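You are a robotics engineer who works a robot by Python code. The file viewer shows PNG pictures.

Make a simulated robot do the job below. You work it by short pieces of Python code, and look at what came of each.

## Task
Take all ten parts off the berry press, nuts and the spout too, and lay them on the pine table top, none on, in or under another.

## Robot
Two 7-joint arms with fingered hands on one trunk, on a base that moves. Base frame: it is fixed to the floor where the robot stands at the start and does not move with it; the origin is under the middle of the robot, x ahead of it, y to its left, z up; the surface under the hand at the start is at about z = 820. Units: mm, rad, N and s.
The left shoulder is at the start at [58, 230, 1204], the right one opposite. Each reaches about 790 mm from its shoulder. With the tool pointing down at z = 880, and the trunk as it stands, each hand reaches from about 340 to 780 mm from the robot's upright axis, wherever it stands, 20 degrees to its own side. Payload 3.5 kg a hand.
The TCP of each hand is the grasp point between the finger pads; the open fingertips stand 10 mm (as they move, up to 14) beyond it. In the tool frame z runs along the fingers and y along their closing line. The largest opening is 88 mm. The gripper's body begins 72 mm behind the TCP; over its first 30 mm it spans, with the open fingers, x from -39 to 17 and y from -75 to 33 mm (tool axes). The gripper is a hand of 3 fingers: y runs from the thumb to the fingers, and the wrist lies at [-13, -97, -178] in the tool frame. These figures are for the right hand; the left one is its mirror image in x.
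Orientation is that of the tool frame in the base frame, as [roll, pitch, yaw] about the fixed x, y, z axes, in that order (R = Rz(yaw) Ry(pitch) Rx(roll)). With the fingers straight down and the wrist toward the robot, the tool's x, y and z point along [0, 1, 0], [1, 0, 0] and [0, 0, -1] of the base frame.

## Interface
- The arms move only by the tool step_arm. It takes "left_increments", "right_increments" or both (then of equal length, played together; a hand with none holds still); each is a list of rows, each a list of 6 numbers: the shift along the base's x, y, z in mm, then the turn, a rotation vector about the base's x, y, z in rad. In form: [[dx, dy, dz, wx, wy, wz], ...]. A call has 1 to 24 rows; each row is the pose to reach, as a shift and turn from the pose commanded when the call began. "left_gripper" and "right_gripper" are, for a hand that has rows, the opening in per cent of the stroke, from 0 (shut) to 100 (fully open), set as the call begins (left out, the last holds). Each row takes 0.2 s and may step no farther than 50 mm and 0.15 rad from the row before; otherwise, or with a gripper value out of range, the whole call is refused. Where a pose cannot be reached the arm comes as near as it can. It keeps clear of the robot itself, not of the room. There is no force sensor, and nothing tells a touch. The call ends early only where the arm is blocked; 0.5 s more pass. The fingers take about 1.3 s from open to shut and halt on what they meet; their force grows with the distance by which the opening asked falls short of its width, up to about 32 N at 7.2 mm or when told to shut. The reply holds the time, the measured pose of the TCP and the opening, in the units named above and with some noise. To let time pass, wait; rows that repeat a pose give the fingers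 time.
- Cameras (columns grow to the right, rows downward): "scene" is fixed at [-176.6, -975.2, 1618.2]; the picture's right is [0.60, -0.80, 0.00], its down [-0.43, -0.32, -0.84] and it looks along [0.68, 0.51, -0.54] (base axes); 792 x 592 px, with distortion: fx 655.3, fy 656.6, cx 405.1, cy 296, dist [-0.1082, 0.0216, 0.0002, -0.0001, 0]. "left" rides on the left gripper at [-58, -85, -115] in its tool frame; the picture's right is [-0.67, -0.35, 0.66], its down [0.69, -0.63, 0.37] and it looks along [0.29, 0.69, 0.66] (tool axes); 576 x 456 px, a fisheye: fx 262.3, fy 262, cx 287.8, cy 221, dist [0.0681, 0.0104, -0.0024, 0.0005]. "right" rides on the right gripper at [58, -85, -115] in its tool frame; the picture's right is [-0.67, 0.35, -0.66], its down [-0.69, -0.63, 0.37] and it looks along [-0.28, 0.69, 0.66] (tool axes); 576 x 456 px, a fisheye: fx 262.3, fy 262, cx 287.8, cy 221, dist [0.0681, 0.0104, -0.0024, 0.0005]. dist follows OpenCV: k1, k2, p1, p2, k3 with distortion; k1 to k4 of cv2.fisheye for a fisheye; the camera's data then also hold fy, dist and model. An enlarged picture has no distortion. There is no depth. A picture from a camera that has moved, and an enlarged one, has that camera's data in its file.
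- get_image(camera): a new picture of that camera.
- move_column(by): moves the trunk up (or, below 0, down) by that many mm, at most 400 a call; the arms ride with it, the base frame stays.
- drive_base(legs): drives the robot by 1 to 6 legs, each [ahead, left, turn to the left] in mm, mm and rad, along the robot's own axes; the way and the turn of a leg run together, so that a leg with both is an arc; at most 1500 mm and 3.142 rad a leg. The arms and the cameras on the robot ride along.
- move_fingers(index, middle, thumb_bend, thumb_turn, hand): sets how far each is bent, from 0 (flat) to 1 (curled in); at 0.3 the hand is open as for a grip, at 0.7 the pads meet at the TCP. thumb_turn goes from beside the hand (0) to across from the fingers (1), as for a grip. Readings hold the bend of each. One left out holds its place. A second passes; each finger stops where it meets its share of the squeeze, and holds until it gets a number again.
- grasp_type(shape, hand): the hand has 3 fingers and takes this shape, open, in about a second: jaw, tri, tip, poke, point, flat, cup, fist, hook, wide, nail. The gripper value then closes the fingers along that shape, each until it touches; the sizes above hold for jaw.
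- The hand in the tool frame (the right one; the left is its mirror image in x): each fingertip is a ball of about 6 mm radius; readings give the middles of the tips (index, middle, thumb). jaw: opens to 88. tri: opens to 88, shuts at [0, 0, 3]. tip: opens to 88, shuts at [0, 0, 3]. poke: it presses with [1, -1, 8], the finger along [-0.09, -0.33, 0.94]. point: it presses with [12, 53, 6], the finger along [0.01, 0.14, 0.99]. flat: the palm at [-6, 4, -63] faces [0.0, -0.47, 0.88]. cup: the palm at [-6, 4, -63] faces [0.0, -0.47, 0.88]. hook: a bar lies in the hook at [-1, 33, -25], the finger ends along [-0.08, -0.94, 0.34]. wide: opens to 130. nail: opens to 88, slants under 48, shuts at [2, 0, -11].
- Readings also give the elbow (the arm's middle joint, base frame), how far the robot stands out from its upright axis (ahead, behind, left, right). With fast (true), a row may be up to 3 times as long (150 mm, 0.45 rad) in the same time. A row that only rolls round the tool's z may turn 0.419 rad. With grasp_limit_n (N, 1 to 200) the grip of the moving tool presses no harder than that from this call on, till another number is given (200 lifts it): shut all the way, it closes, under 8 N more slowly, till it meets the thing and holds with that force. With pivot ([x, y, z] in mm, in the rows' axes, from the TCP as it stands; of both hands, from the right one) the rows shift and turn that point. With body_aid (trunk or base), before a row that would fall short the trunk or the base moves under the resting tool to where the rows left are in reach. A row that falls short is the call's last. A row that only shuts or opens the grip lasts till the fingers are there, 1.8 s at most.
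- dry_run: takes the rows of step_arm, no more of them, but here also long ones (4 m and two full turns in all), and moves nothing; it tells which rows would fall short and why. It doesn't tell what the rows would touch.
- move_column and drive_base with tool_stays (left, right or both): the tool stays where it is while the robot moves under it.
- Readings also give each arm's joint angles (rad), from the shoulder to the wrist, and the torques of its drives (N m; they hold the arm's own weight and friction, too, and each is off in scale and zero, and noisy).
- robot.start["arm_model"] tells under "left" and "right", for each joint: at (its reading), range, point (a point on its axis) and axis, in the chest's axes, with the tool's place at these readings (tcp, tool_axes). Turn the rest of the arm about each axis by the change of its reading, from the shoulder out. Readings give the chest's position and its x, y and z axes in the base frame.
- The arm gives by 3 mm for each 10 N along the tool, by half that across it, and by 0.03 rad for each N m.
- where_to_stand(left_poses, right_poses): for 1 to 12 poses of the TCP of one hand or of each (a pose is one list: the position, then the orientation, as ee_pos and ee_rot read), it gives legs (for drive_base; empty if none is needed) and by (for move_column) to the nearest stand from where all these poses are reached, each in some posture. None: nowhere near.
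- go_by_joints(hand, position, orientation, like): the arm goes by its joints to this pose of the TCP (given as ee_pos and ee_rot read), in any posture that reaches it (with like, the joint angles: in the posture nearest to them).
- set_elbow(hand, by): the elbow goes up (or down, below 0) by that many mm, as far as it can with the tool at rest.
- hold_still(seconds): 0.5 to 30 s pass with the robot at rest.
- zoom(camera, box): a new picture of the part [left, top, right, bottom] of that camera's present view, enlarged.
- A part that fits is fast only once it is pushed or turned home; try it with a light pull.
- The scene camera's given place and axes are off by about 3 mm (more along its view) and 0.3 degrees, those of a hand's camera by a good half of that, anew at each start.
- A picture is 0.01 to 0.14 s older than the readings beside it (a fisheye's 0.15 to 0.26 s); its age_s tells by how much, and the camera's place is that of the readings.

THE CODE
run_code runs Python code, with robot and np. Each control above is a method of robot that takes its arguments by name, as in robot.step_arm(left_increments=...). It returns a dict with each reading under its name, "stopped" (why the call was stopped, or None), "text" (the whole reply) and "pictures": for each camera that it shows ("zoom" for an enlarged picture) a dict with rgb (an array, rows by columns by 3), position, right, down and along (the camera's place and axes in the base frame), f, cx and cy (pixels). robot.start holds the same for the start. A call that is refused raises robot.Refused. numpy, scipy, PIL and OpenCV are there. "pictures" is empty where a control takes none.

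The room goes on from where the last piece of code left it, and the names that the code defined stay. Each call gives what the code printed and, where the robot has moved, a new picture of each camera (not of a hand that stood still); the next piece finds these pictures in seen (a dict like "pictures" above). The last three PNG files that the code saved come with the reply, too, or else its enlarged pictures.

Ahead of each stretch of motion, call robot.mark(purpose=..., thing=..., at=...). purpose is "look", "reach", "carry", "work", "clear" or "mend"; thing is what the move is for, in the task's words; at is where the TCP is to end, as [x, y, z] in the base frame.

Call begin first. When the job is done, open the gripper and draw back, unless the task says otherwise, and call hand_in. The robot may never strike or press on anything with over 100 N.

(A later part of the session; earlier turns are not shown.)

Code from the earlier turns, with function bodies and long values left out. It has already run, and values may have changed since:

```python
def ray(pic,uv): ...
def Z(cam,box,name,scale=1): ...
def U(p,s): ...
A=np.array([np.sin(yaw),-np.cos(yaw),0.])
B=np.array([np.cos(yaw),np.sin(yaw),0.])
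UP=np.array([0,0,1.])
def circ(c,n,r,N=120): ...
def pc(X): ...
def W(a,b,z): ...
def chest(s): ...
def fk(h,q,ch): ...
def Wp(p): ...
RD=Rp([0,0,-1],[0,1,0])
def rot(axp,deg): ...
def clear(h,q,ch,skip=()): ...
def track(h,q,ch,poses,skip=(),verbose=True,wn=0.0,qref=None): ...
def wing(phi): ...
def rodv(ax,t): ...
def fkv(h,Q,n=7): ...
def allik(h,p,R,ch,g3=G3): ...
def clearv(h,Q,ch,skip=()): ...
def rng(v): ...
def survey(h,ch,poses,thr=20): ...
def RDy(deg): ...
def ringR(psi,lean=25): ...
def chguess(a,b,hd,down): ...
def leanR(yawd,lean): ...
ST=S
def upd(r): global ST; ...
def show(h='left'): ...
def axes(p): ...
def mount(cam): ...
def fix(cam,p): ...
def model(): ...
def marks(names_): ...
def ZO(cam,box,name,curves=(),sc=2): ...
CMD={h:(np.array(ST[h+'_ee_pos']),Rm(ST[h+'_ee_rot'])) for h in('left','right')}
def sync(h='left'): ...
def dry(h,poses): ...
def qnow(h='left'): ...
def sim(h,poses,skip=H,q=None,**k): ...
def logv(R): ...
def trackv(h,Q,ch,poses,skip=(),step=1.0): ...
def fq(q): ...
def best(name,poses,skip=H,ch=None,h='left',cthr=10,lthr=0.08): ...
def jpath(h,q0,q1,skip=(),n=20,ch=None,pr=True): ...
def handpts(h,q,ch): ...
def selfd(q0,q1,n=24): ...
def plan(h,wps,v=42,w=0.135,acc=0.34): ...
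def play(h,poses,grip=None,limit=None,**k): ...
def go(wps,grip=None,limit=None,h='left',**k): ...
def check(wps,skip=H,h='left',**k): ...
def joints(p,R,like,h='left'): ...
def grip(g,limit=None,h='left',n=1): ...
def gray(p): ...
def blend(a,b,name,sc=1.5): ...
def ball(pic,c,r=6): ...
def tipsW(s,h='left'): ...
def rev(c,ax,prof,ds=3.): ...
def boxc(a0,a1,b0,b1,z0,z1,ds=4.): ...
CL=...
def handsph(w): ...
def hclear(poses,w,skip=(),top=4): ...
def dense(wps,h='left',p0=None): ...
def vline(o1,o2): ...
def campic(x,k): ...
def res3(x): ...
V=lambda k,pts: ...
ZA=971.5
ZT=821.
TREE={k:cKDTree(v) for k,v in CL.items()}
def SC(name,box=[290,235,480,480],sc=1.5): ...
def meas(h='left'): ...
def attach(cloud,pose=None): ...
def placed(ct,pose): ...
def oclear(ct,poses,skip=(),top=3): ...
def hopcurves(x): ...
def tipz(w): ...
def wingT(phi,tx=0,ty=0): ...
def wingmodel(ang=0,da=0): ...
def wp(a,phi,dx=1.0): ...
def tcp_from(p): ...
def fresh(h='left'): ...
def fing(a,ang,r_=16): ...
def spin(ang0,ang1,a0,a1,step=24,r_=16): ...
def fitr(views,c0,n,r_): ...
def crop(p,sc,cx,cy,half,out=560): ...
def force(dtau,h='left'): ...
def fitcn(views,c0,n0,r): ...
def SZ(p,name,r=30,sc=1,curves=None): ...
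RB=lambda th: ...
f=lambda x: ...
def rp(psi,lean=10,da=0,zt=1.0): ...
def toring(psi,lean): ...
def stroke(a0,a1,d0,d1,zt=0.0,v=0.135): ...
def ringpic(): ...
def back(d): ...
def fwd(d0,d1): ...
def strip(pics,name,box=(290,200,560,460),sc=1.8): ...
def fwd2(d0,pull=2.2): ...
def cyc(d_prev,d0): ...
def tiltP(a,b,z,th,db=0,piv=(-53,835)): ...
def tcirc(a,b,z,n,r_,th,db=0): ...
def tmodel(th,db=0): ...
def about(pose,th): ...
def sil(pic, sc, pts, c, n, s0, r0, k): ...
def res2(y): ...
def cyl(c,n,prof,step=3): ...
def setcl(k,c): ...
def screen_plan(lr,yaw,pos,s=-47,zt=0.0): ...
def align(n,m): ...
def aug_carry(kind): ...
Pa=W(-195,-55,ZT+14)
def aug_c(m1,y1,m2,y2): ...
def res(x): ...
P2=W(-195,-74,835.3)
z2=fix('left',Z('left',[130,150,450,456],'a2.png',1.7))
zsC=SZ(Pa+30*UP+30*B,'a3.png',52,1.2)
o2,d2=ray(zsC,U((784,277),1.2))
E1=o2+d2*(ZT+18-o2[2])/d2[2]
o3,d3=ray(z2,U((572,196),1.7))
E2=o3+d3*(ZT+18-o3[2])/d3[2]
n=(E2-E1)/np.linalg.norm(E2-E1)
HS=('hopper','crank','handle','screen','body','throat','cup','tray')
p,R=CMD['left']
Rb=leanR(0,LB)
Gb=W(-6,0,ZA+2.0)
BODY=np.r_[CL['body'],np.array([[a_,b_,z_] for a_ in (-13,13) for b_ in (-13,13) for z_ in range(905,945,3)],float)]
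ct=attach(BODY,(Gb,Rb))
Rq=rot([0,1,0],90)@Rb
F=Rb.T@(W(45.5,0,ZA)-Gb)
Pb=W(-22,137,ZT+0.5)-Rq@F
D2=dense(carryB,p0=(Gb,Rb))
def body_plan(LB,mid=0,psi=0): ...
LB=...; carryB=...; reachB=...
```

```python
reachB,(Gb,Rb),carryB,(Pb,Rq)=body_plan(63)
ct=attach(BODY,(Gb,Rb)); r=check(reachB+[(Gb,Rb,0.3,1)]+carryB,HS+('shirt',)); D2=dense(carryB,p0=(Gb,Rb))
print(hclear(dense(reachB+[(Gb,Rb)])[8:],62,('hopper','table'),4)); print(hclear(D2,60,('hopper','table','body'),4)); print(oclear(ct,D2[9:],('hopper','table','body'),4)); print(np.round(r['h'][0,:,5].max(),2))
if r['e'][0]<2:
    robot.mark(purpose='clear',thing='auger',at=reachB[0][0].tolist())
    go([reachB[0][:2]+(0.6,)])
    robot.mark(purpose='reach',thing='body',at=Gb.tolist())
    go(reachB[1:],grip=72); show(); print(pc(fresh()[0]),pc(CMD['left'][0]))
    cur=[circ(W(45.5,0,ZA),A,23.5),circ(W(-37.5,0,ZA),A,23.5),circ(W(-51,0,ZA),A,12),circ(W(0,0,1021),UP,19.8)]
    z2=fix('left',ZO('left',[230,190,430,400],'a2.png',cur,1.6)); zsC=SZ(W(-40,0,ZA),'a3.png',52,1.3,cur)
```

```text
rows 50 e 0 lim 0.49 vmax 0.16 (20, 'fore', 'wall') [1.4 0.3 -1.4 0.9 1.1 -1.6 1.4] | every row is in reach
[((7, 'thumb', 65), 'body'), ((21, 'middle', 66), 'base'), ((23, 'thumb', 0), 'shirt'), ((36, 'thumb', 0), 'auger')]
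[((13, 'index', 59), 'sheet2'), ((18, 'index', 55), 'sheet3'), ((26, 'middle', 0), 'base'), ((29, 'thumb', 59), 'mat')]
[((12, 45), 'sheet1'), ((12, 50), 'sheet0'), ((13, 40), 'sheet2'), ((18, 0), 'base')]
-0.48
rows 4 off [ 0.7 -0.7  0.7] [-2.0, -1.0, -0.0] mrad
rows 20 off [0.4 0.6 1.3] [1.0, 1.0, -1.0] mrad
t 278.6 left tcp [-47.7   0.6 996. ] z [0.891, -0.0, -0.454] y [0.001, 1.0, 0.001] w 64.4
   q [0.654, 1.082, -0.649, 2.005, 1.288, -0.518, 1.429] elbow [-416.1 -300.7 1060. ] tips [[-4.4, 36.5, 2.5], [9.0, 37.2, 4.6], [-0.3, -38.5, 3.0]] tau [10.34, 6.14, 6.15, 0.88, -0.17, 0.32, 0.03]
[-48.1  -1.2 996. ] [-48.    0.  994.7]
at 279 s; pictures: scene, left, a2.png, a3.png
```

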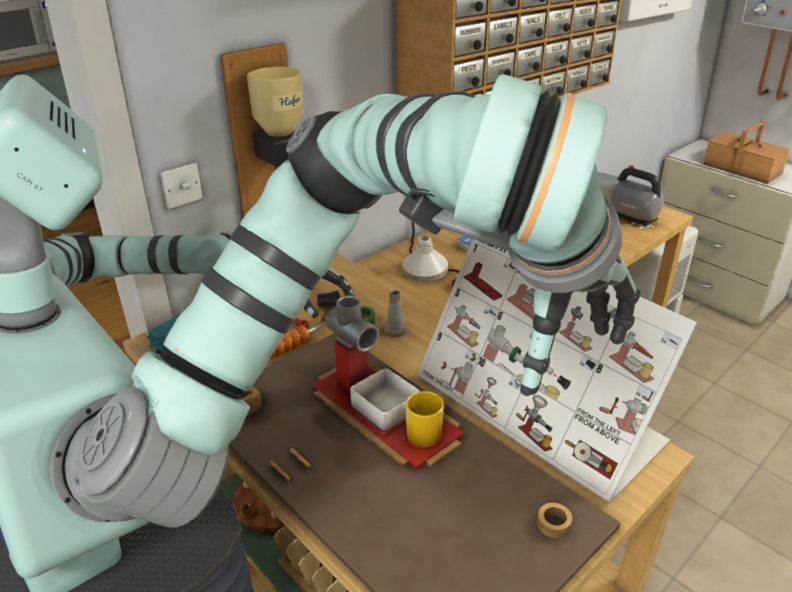

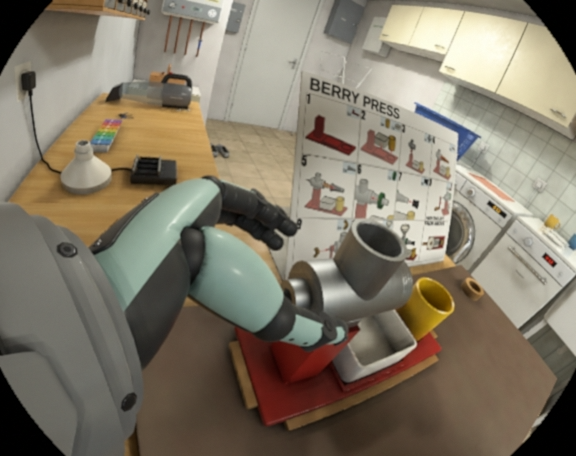

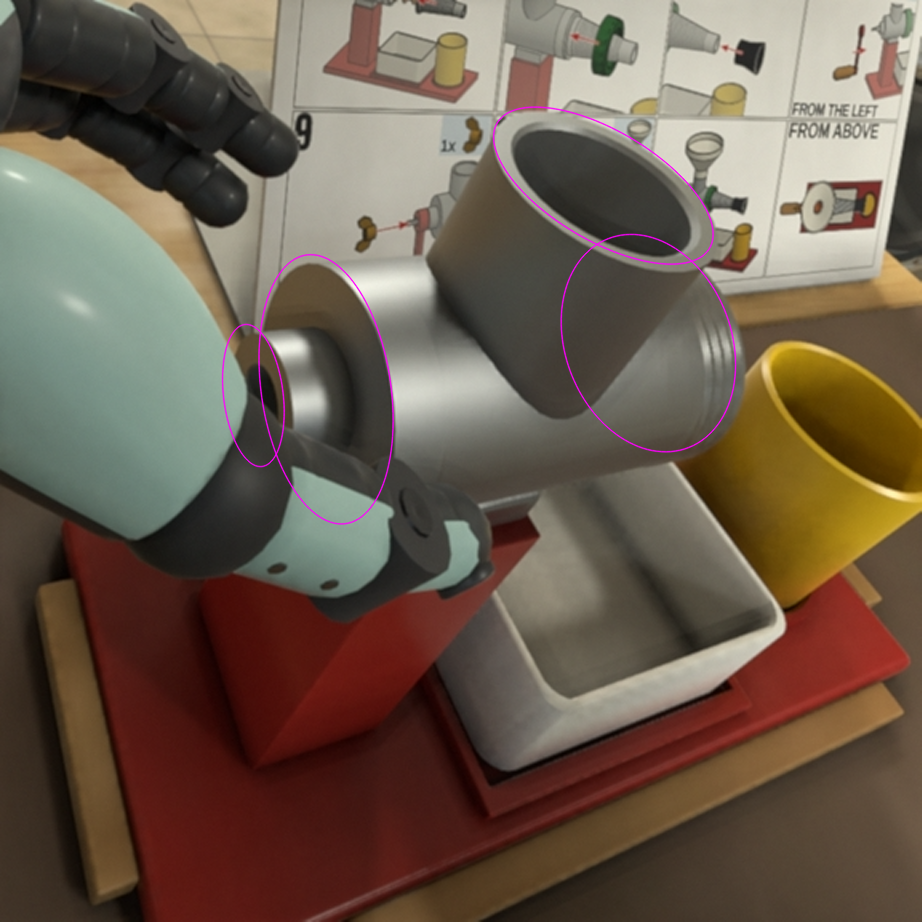

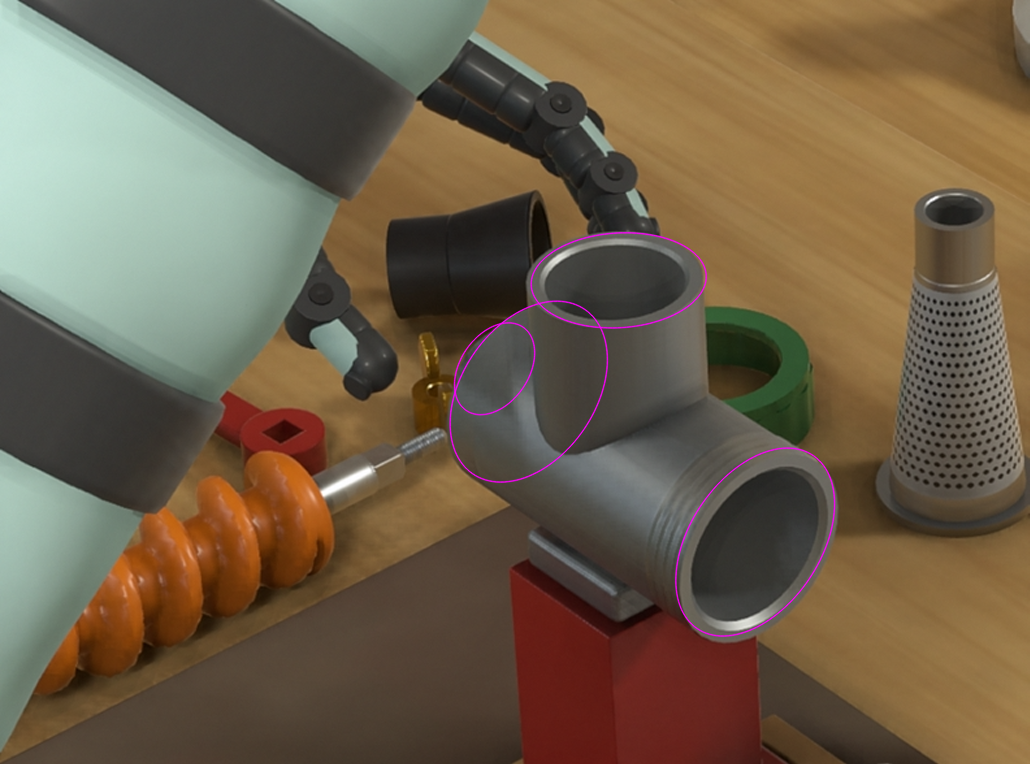

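```python
Gb=Gb-1.2*UP+1*A
go([(Gb,Rb,0.35)]); print(pc(fresh()[0])); tau0=np.array(ST['left_joint torques'])
grip(0,30); print(force(np.array(ST['left_joint torques'])-tau0)[0]); ct=attach(BODY,fresh()); FT=fresh()[1].T@(W(45.5,0,ZA)-fresh()[0]); TREE.pop('body',None)
z1=fix('left',ZO('left',[200,160,430,400],'a1.png',cur,1.2))
robot.mark(purpose='work',thing='body',at=(Gb+55*UP).tolist())
go([(Gb+8*UP,Rb,0.08)]); show(); print(pc(fresh()[0]),force(np.array(ST['left_joint torques'])-tau0)[0])
z2=fix('left',ZO('left',[200,160,430,400],'a2.png',cur,1.5)); zsC=SZ(W(30,0,920),'a3.png',66,1.4,cur+tmodel(0)[-2:])
```

```text
rows 5 off [0.8 0.9 1.1] [1.0, 1.0, -1.0] mrad
[ -5.1   0.6 973.7]
rows 1 off [0.7 1.  1.4] [1.0, 1.0, -2.0] mrad
   width 34.4 tips [[-5.5, 24.8, 3.2], [10.6, 25.6, 4.5], [-1.3, -27.0, 3.2]]
[-1.6 -1.6  2.2]
rows 4 off [0.  0.8 0.1] [-3.0, 5.0, 1.0] mrad
t 283.1 left tcp [ -4.3   0.8 979.8] z [0.889, -0.0, -0.458] y [-0.001, 1.0, -0.003] w 31.9
   q [0.654, 0.915, -0.653, 1.991, 1.1, -0.627, 1.566] elbow [-383.2 -285.6 1020.9] tips [[-4.9, 23.5, 2.5], [10.6, 24.4, 3.4], [-0.3, -26.7, 3.0]] tau [11.82, 4.03, 7.7, 2.9, -0.28, 0.85, 0.11]
[ -6.2  -0.3 981. ] [-1.6 -1.2 -3.2]
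at 283 s; pictures: scene, left, a1.png, a2.png, a3.png
```

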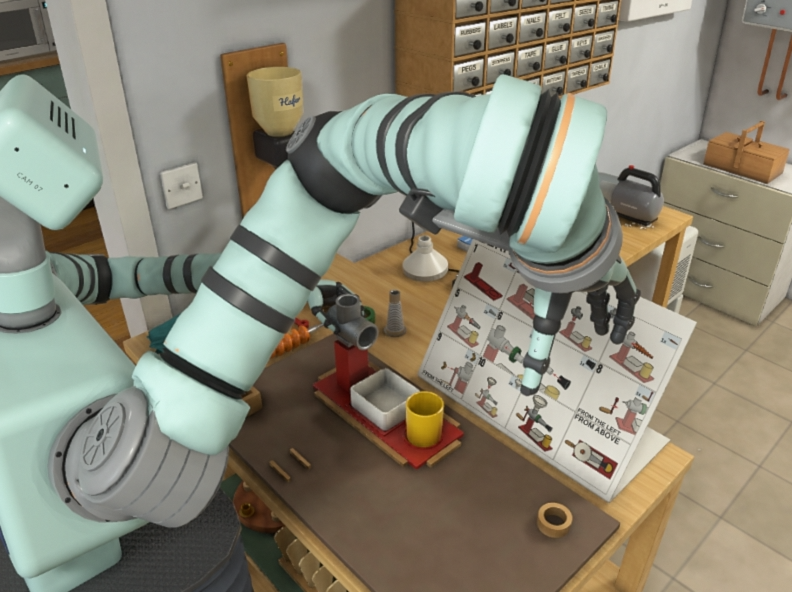

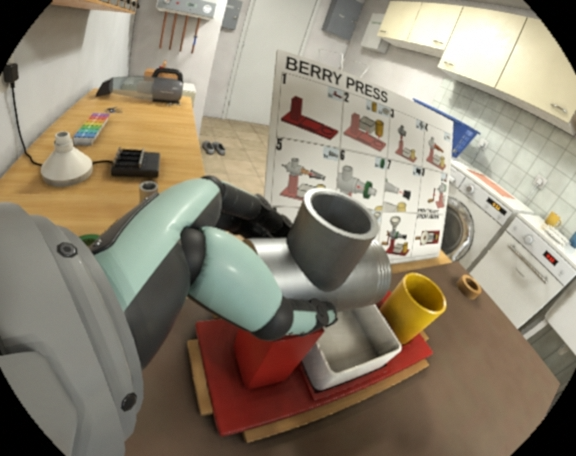

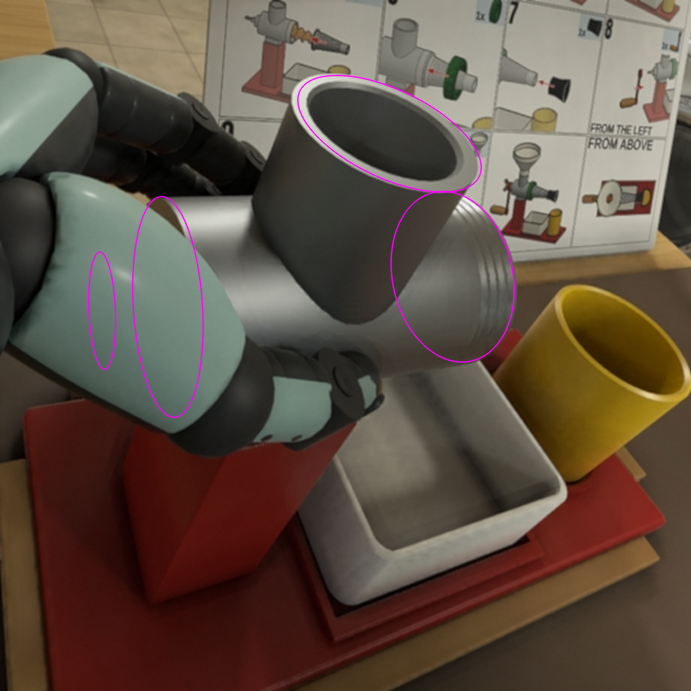

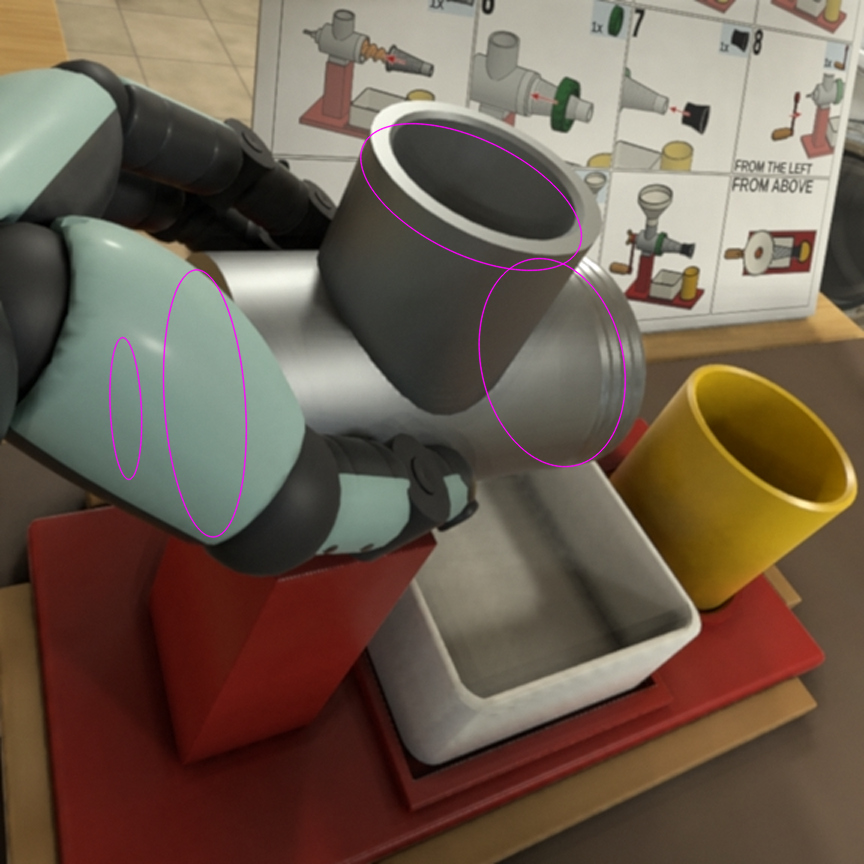

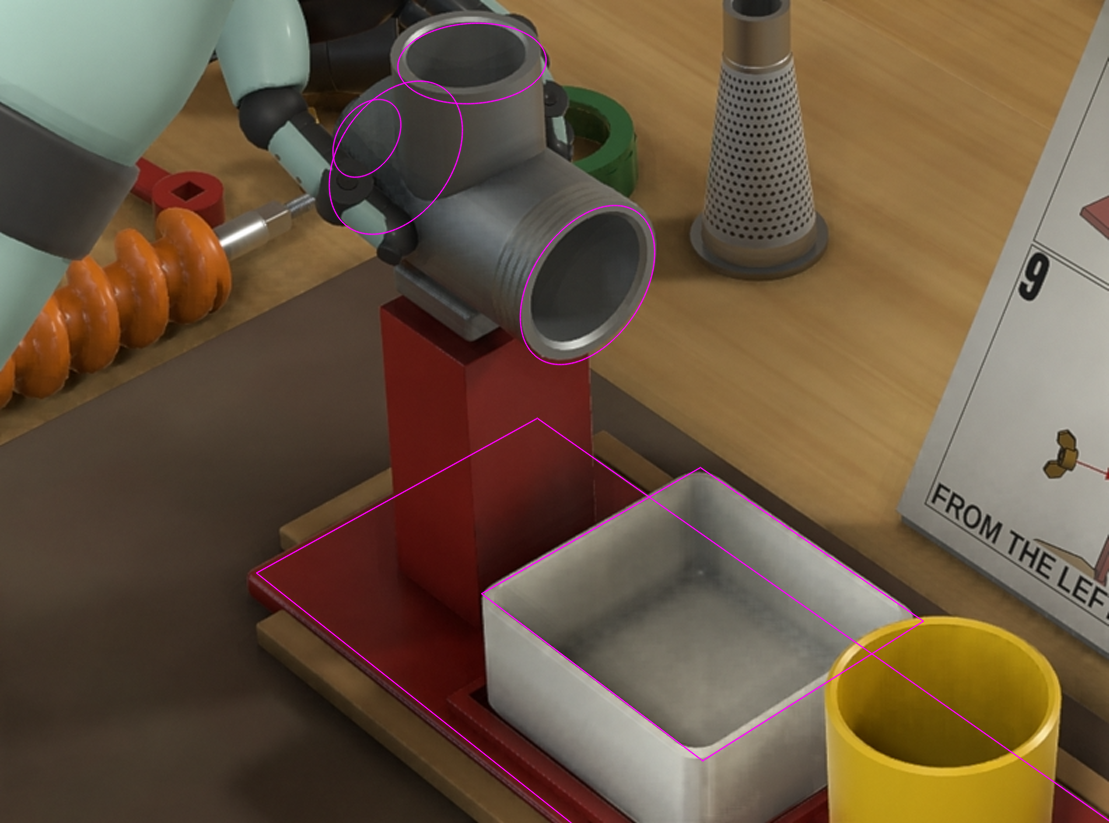

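```python
Gb2=Gb-4.3*UP+1.5*A
robot.mark(purpose='reach',thing='body',at=Gb2.tolist())
go([(Gb,Rb,0.12)]); play('left',[(Gb,Rb),(Gb-1.5*UP,Rb),(Gb2,Rb),(Gb2,Rb)],grip=64); print(pc(fresh()[0])); tau0=np.array(ST['left_joint torques'])
z1=fix('left',ZO('left',[200,160,430,400],'a1.png',cur,1.2)); ct=attach(BODY,fresh())
grip(0,32); print(force(np.array(ST['left_joint torques'])-tau0)[0])
robot.mark(purpose='work',thing='body',at=(Gb2+55*UP).tolist())
go([(Gb2+18*UP,Rb,0.12)]); show(); print(pc(fresh()[0]),force(np.array(ST['left_joint torques'])-tau0)[0])
c18=[np.array(c_)+18*UP for c_ in cur]
z2=fix('left',ZO('left',[200,160,430,400],'a2.png',c18,1.5)); zsC=SZ(W(30,0,930),'a3.png',66,1.4,c18+tmodel(0)[-2:])
```

```text
rows 3 off [-1.9  1.9  2.3] [1.0, 1.0, -2.0] mrad
rows 4 off [0.8 1.4 0.7] [-2.0, 1.0, -1.0] mrad
[ -3.6  -0.8 969.6]
rows 1 off [-0.9  1.   0.2] [-2.0, 1.0, -1.0] mrad
   width 32.3 tips [[-4.4, 26.4, 2.9], [10.3, 21.9, 3.3], [0.2, -26.2, 2.8]]
[ 1.7 -0.3 -2.9]
rows 5 off [ 0.5  0.4 -0.7] [-2.0, 1.0, -1.0] mrad
t 290.3 left tcp [ -2.3   0.4 984.7] z [0.891, -0.002, -0.454] y [0.001, 1.0, -0.002] w 31.1
   q [0.661, 0.916, -0.646, 2.0, 1.103, -0.639, 1.578] elbow [-385.9 -287.  1021.5] tips [[-2.5, 26.2, 2.5], [10.3, 21.9, 3.3], [-0.7, -25.2, 2.9]] tau [11.21, 4.02, 7.09, 2.23, -0.23, 0.6, 0.08]
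[ -3.3   0.8 986.8] [ 0.4 -0.9 -1.9]
at 290 s; pictures: scene, left, a1.png, a2.png, a3.png
```

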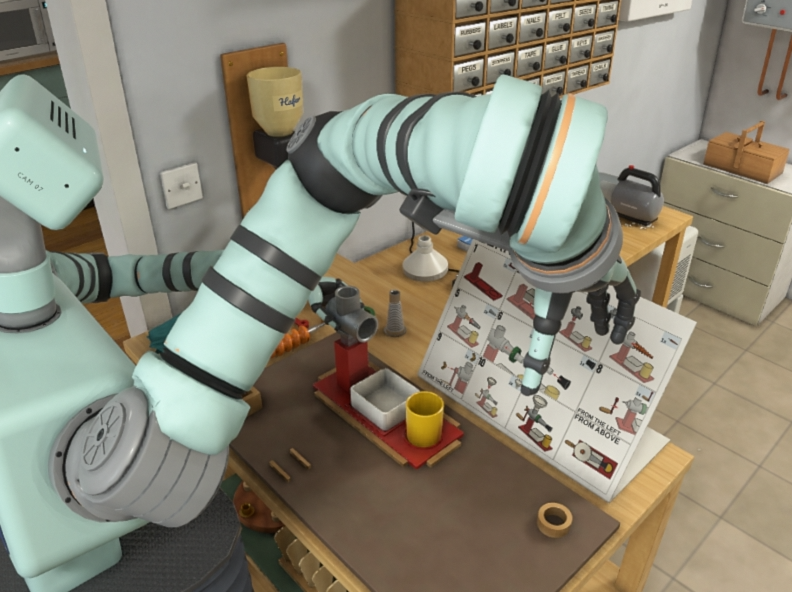

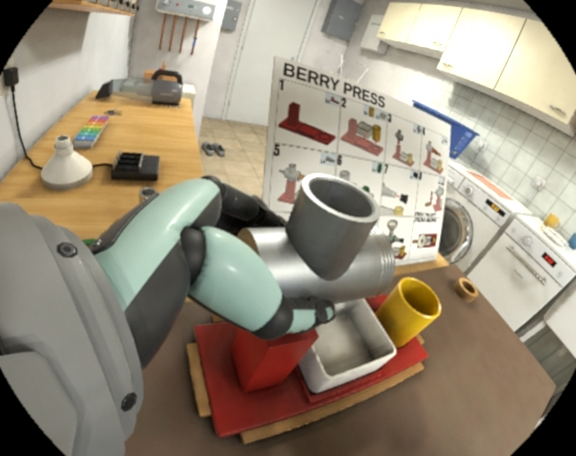

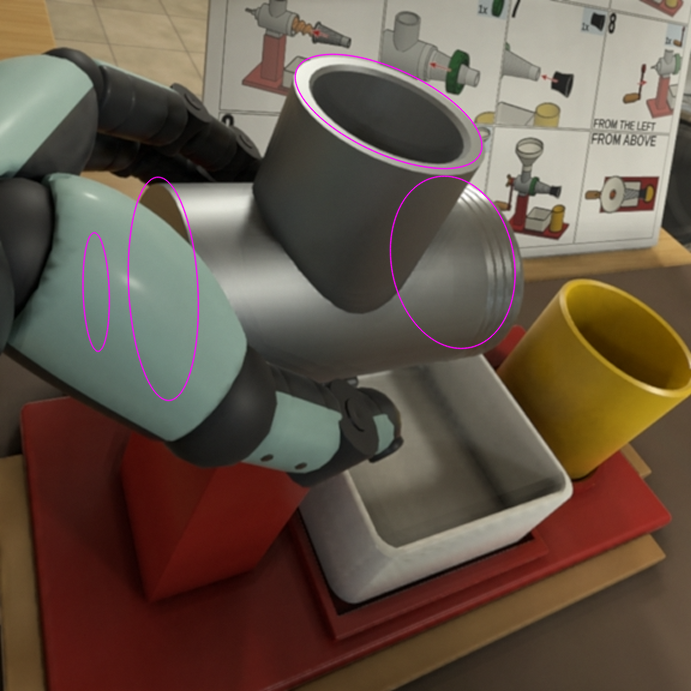

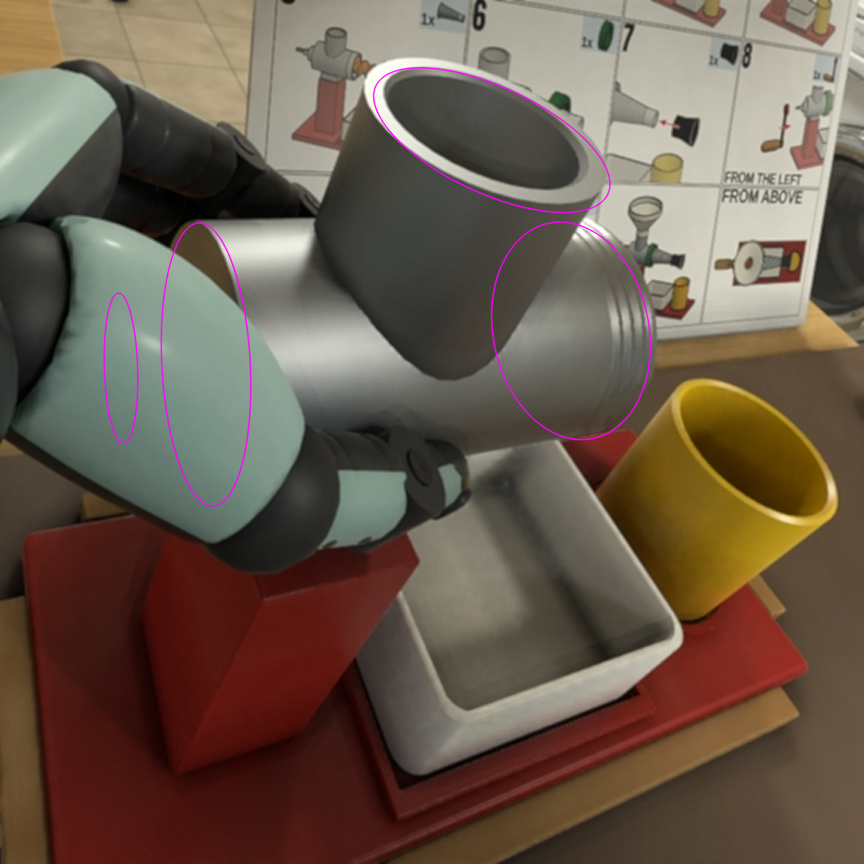

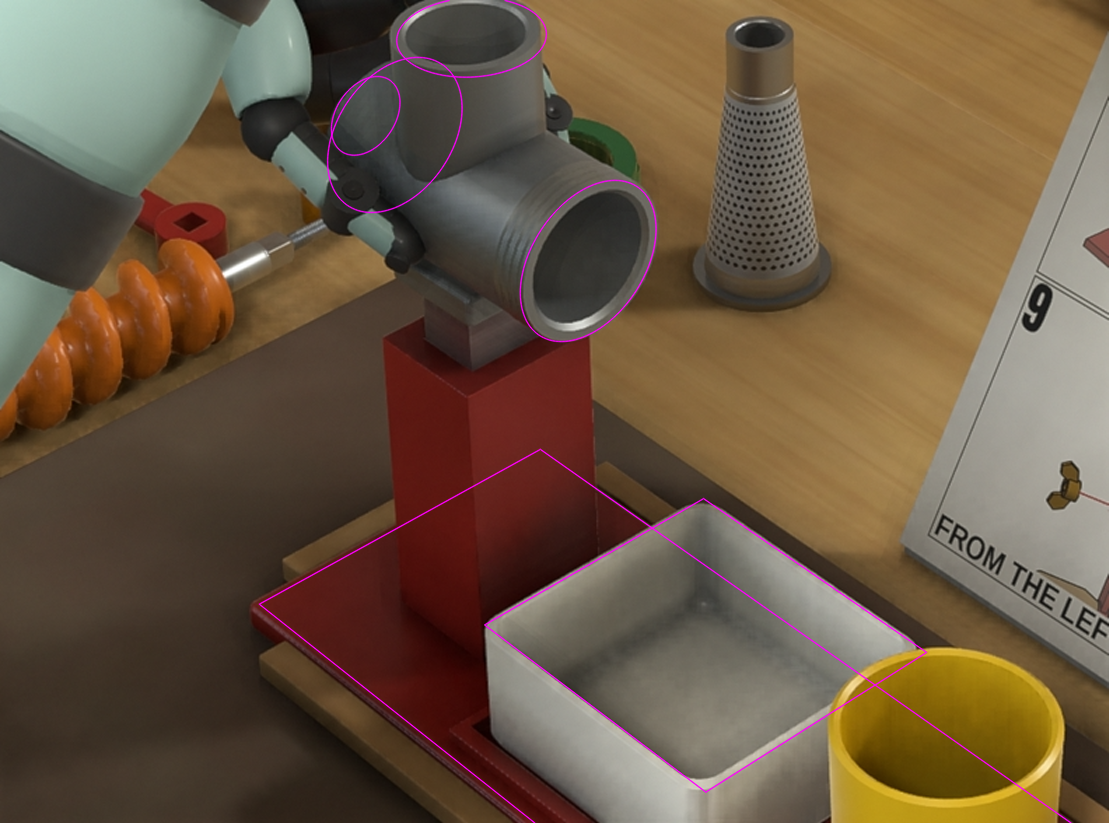

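```python
go([(Gb2+52*UP,Rb,0.25)]); show(); print(pc(fresh()[0]))
c52=[np.array(c_)+52*UP for c_ in cur]
z2=fix('left',ZO('left',[200,150,430,400],'a2.png',c52,1.5)); zsC=SZ(W(0,0,1000),'a3.png',45,1.4,c52)
```

```text
rows 4 off [-1.5  0.4 -0.6] [-2.0, 1.0, -1.0] mrad
t 291.5 left tcp [  -4.3    0.4 1018.8] z [0.891, -0.002, -0.454] y [0.001, 1.0, -0.002] w 30.7
   q [0.719, 0.953, -0.618, 2.044, 1.155, -0.709, 1.651] elbow [-388.1 -275.4 1040.7] tips [[-3.1, 24.8, 2.7], [10.3, 21.9, 3.3], [3.1, -25.0, 2.0]] tau [11.93, 4.5, 7.41, 1.87, -0.24, 0.68, 0.11]
[  -5.9    0.7 1020.4]
at 292 s; pictures: scene, left, a2.png, a3.png
```

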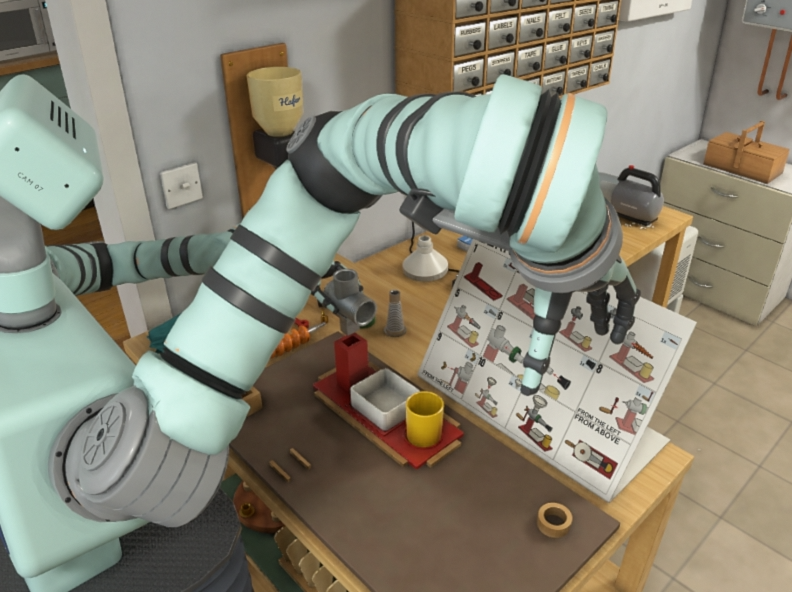

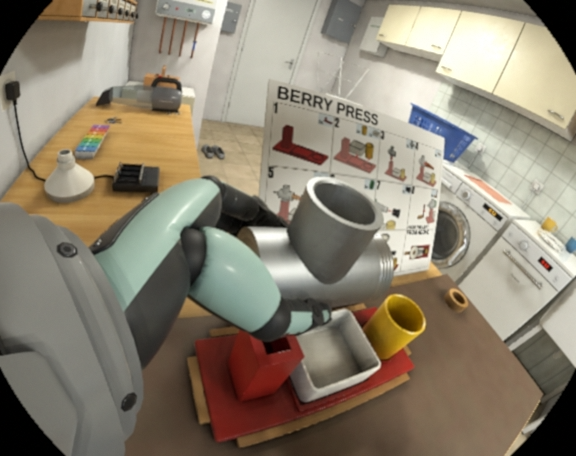

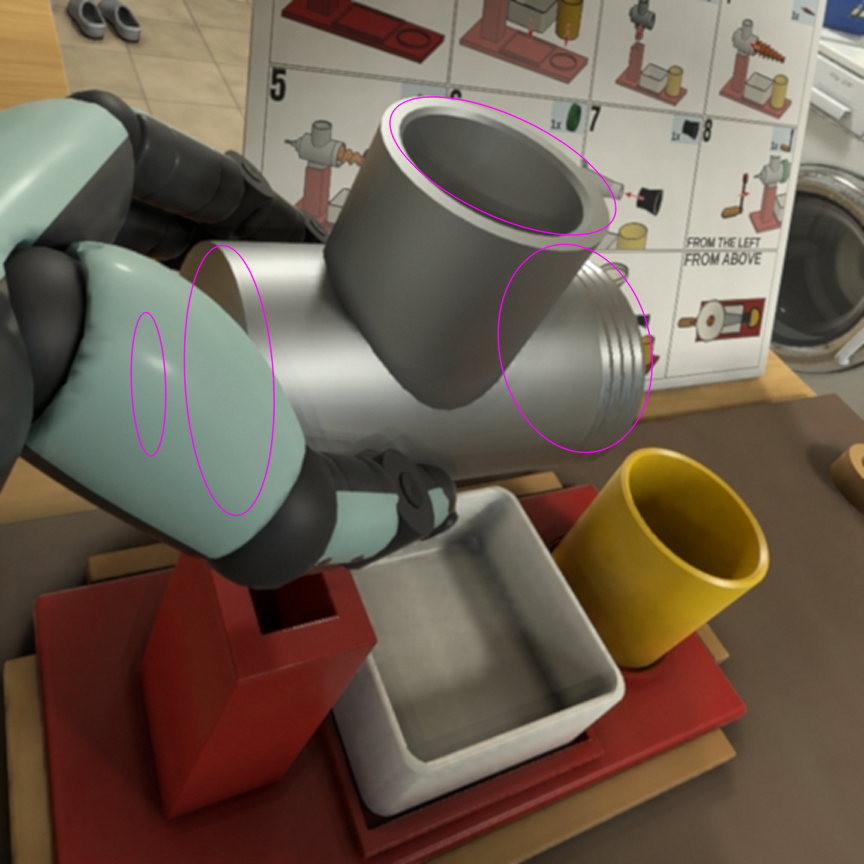

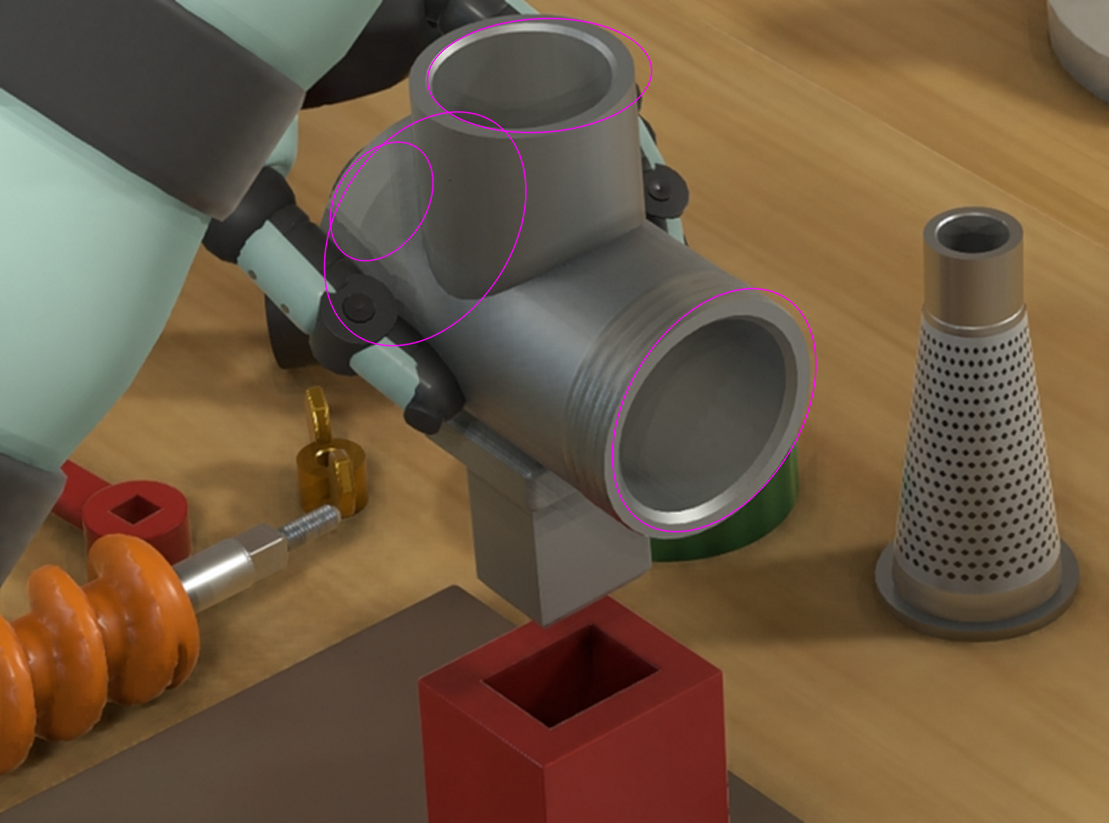

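```python
pf,Rf=fresh(); BODY=np.r_[CL['body'],np.array([[a_,b_,z_] for a_ in (-9,9) for b_ in (-12,12) for z_ in range(910,945,3)],float)]
ct=attach(BODY+[-1,0,52],(pf,Rf)); FT=Rf.T@(W(44.5,0,ZA+51.5)-pf); Pb=W(-26,135,ZT)-Rq@FT; print(pc(Pb))
carryB=[(W(-14,70,1012),rot([0,1,0],22)@Rb,0.7,35),(Pb+58*UP,rot([0,1,0],82)@Rb,0.7,18),(Pb+16*UP,Rq,0.5)]
r=check(carryB,HS+('shirt',)); D2=dense(carryB); hc=hclear(D2,44,('hopper','table'),4); oc=oclear(ct,D2,('hopper','table'),4); print(hc,oc,r['h'][0,:,5].max())
if r['e'][0]<2 and hc[0][0][0]>=12 and oc[0][0][0]>=12:
    robot.mark(purpose='carry',thing='body',at=Pb.tolist())
    go(carryB); show(); print(pc(fresh()[0]),pc(CMD['left'][0]))
    pf,Rf=fresh(); c0=pf+Rf@FT; nb=Rf@Rb.T@A; tb=Rf@Rb.T@UP
    cur=[circ(c0,nb,23.5),circ(c0-83*nb,nb,23.5),circ(c0-96.5*nb,nb,12),circ(c0-45.5*nb+49.5*tb,tb,19.8)]
    z2=fix('left',ZO('left',[200,150,430,400],'a2.png',cur,1.5)); zsC=SZ(Pb+20*UP,'a3.png',45,1.4,cur)
```

```text
[-28.7 135.7 871.4]
rows 19 e 0 lim 0.49 vmax 0.07 (36, 'palm', 'sheet3') [1.4 0.4 -1.3 1.0 1.1 -1.7 1.5] | every row is in reach
[((26, 'index', 43), 'sheet3'), ((28, 'index', 43), 'sheet2'), ((39, 'index', 42), 'sheet4'), ((40, 'wrist7', 43), 'base')] [((14, 4), 'base'), ((15, 39), 'sheet1'), ((16, 37), 'sheet2'), ((19, 43), 'sheet0')] -0.709
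rows 19 off [-0.8  0.2 -1.9] [-3.0, -1.0, 3.0] mrad
t 296.7 left tcp [-29.5 135.9 885.5] z [-0.453, -0.004, -0.892] y [-0.003, 1.0, -0.003] w 28.7
   q [1.421, 0.37, -1.326, 1.051, 1.121, -1.677, 1.468] elbow [-174.8 -144.7 1111.9] tips [[-6.1, 25.1, 3.1], [10.6, 21.3, 3.1], [0.4, -24.5, 2.6]] tau [17.99, 3.11, 5.89, -0.19, -0.9, -0.5, 0.03]
[-28.6 135.7 888.7] [-28.7 135.7 887.4]
at 297 s; pictures: scene, left, a2.png, a3.png
```

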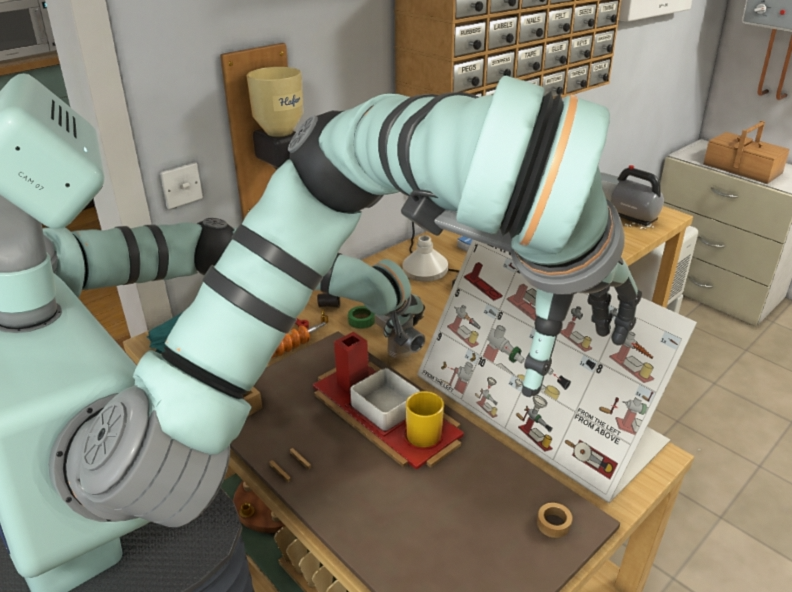

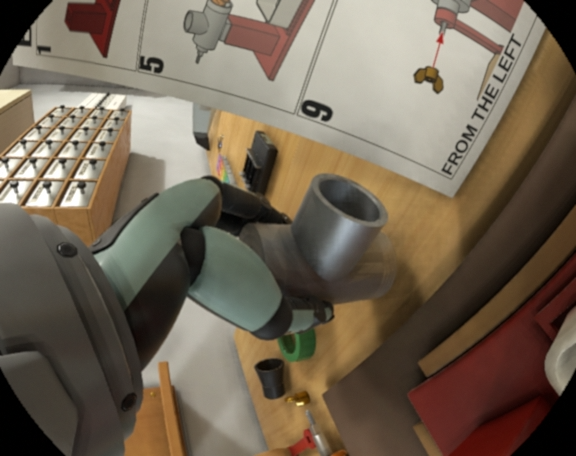

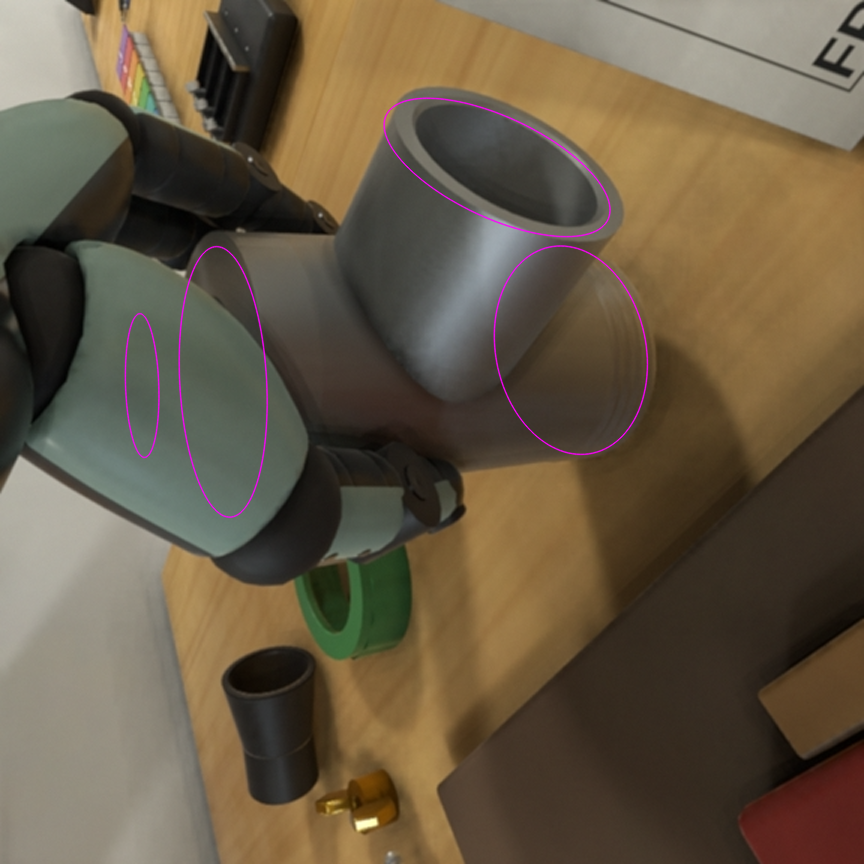

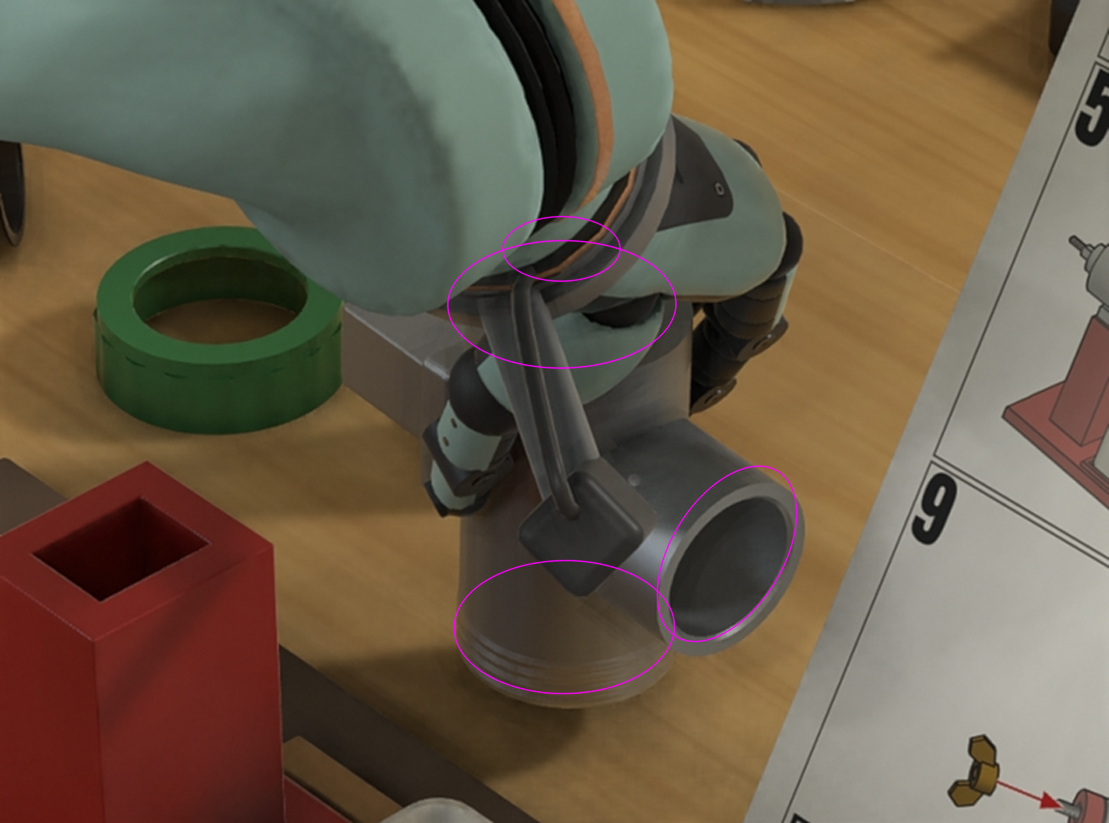

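```python
p,R=CMD['left']; tau0=np.array(ST['left_joint torques'])
go([(p-15.8*UP,R,0.12)]); show(); print(pc(fresh()[0]),force(np.array(ST['left_joint torques'])-tau0)[0])
BP=W(-24.5,135,ZT); cur=[circ(BP,UP,23.5),circ(BP+83*UP,UP,23.5),circ(BP+45.5*UP+49.5*A,A,19.8)]
z2=fix('left',ZO('left',[200,150,430,400],'a2.png',cur,1.5)); zsC=SZ(Pb+0*UP,'a3.png',45,1.4,cur)
```

```text
rows 5 off [-1.  -0.4  0.3] [-3.0, -1.0, 3.0] mrad
t 298.2 left tcp [-29.7 135.3 871.9] z [-0.453, -0.004, -0.892] y [-0.003, 1.0, -0.003] w 29.8
   q [1.4, 0.353, -1.339, 1.026, 1.091, -1.646, 1.464] elbow [-171.6 -146.9 1103.3] tips [[-4.8, 24.5, 3.1], [9.8, 19.6, 2.8], [-1.4, -24.7, 1.9]] tau [17.74, 3.09, 5.69, -0.1, -0.85, -0.49, 0.08]
[-28.4 134.8 871.9] [0.1 0.4 0.2]
at 298 s; pictures: scene, left, a2.png, a3.png
```

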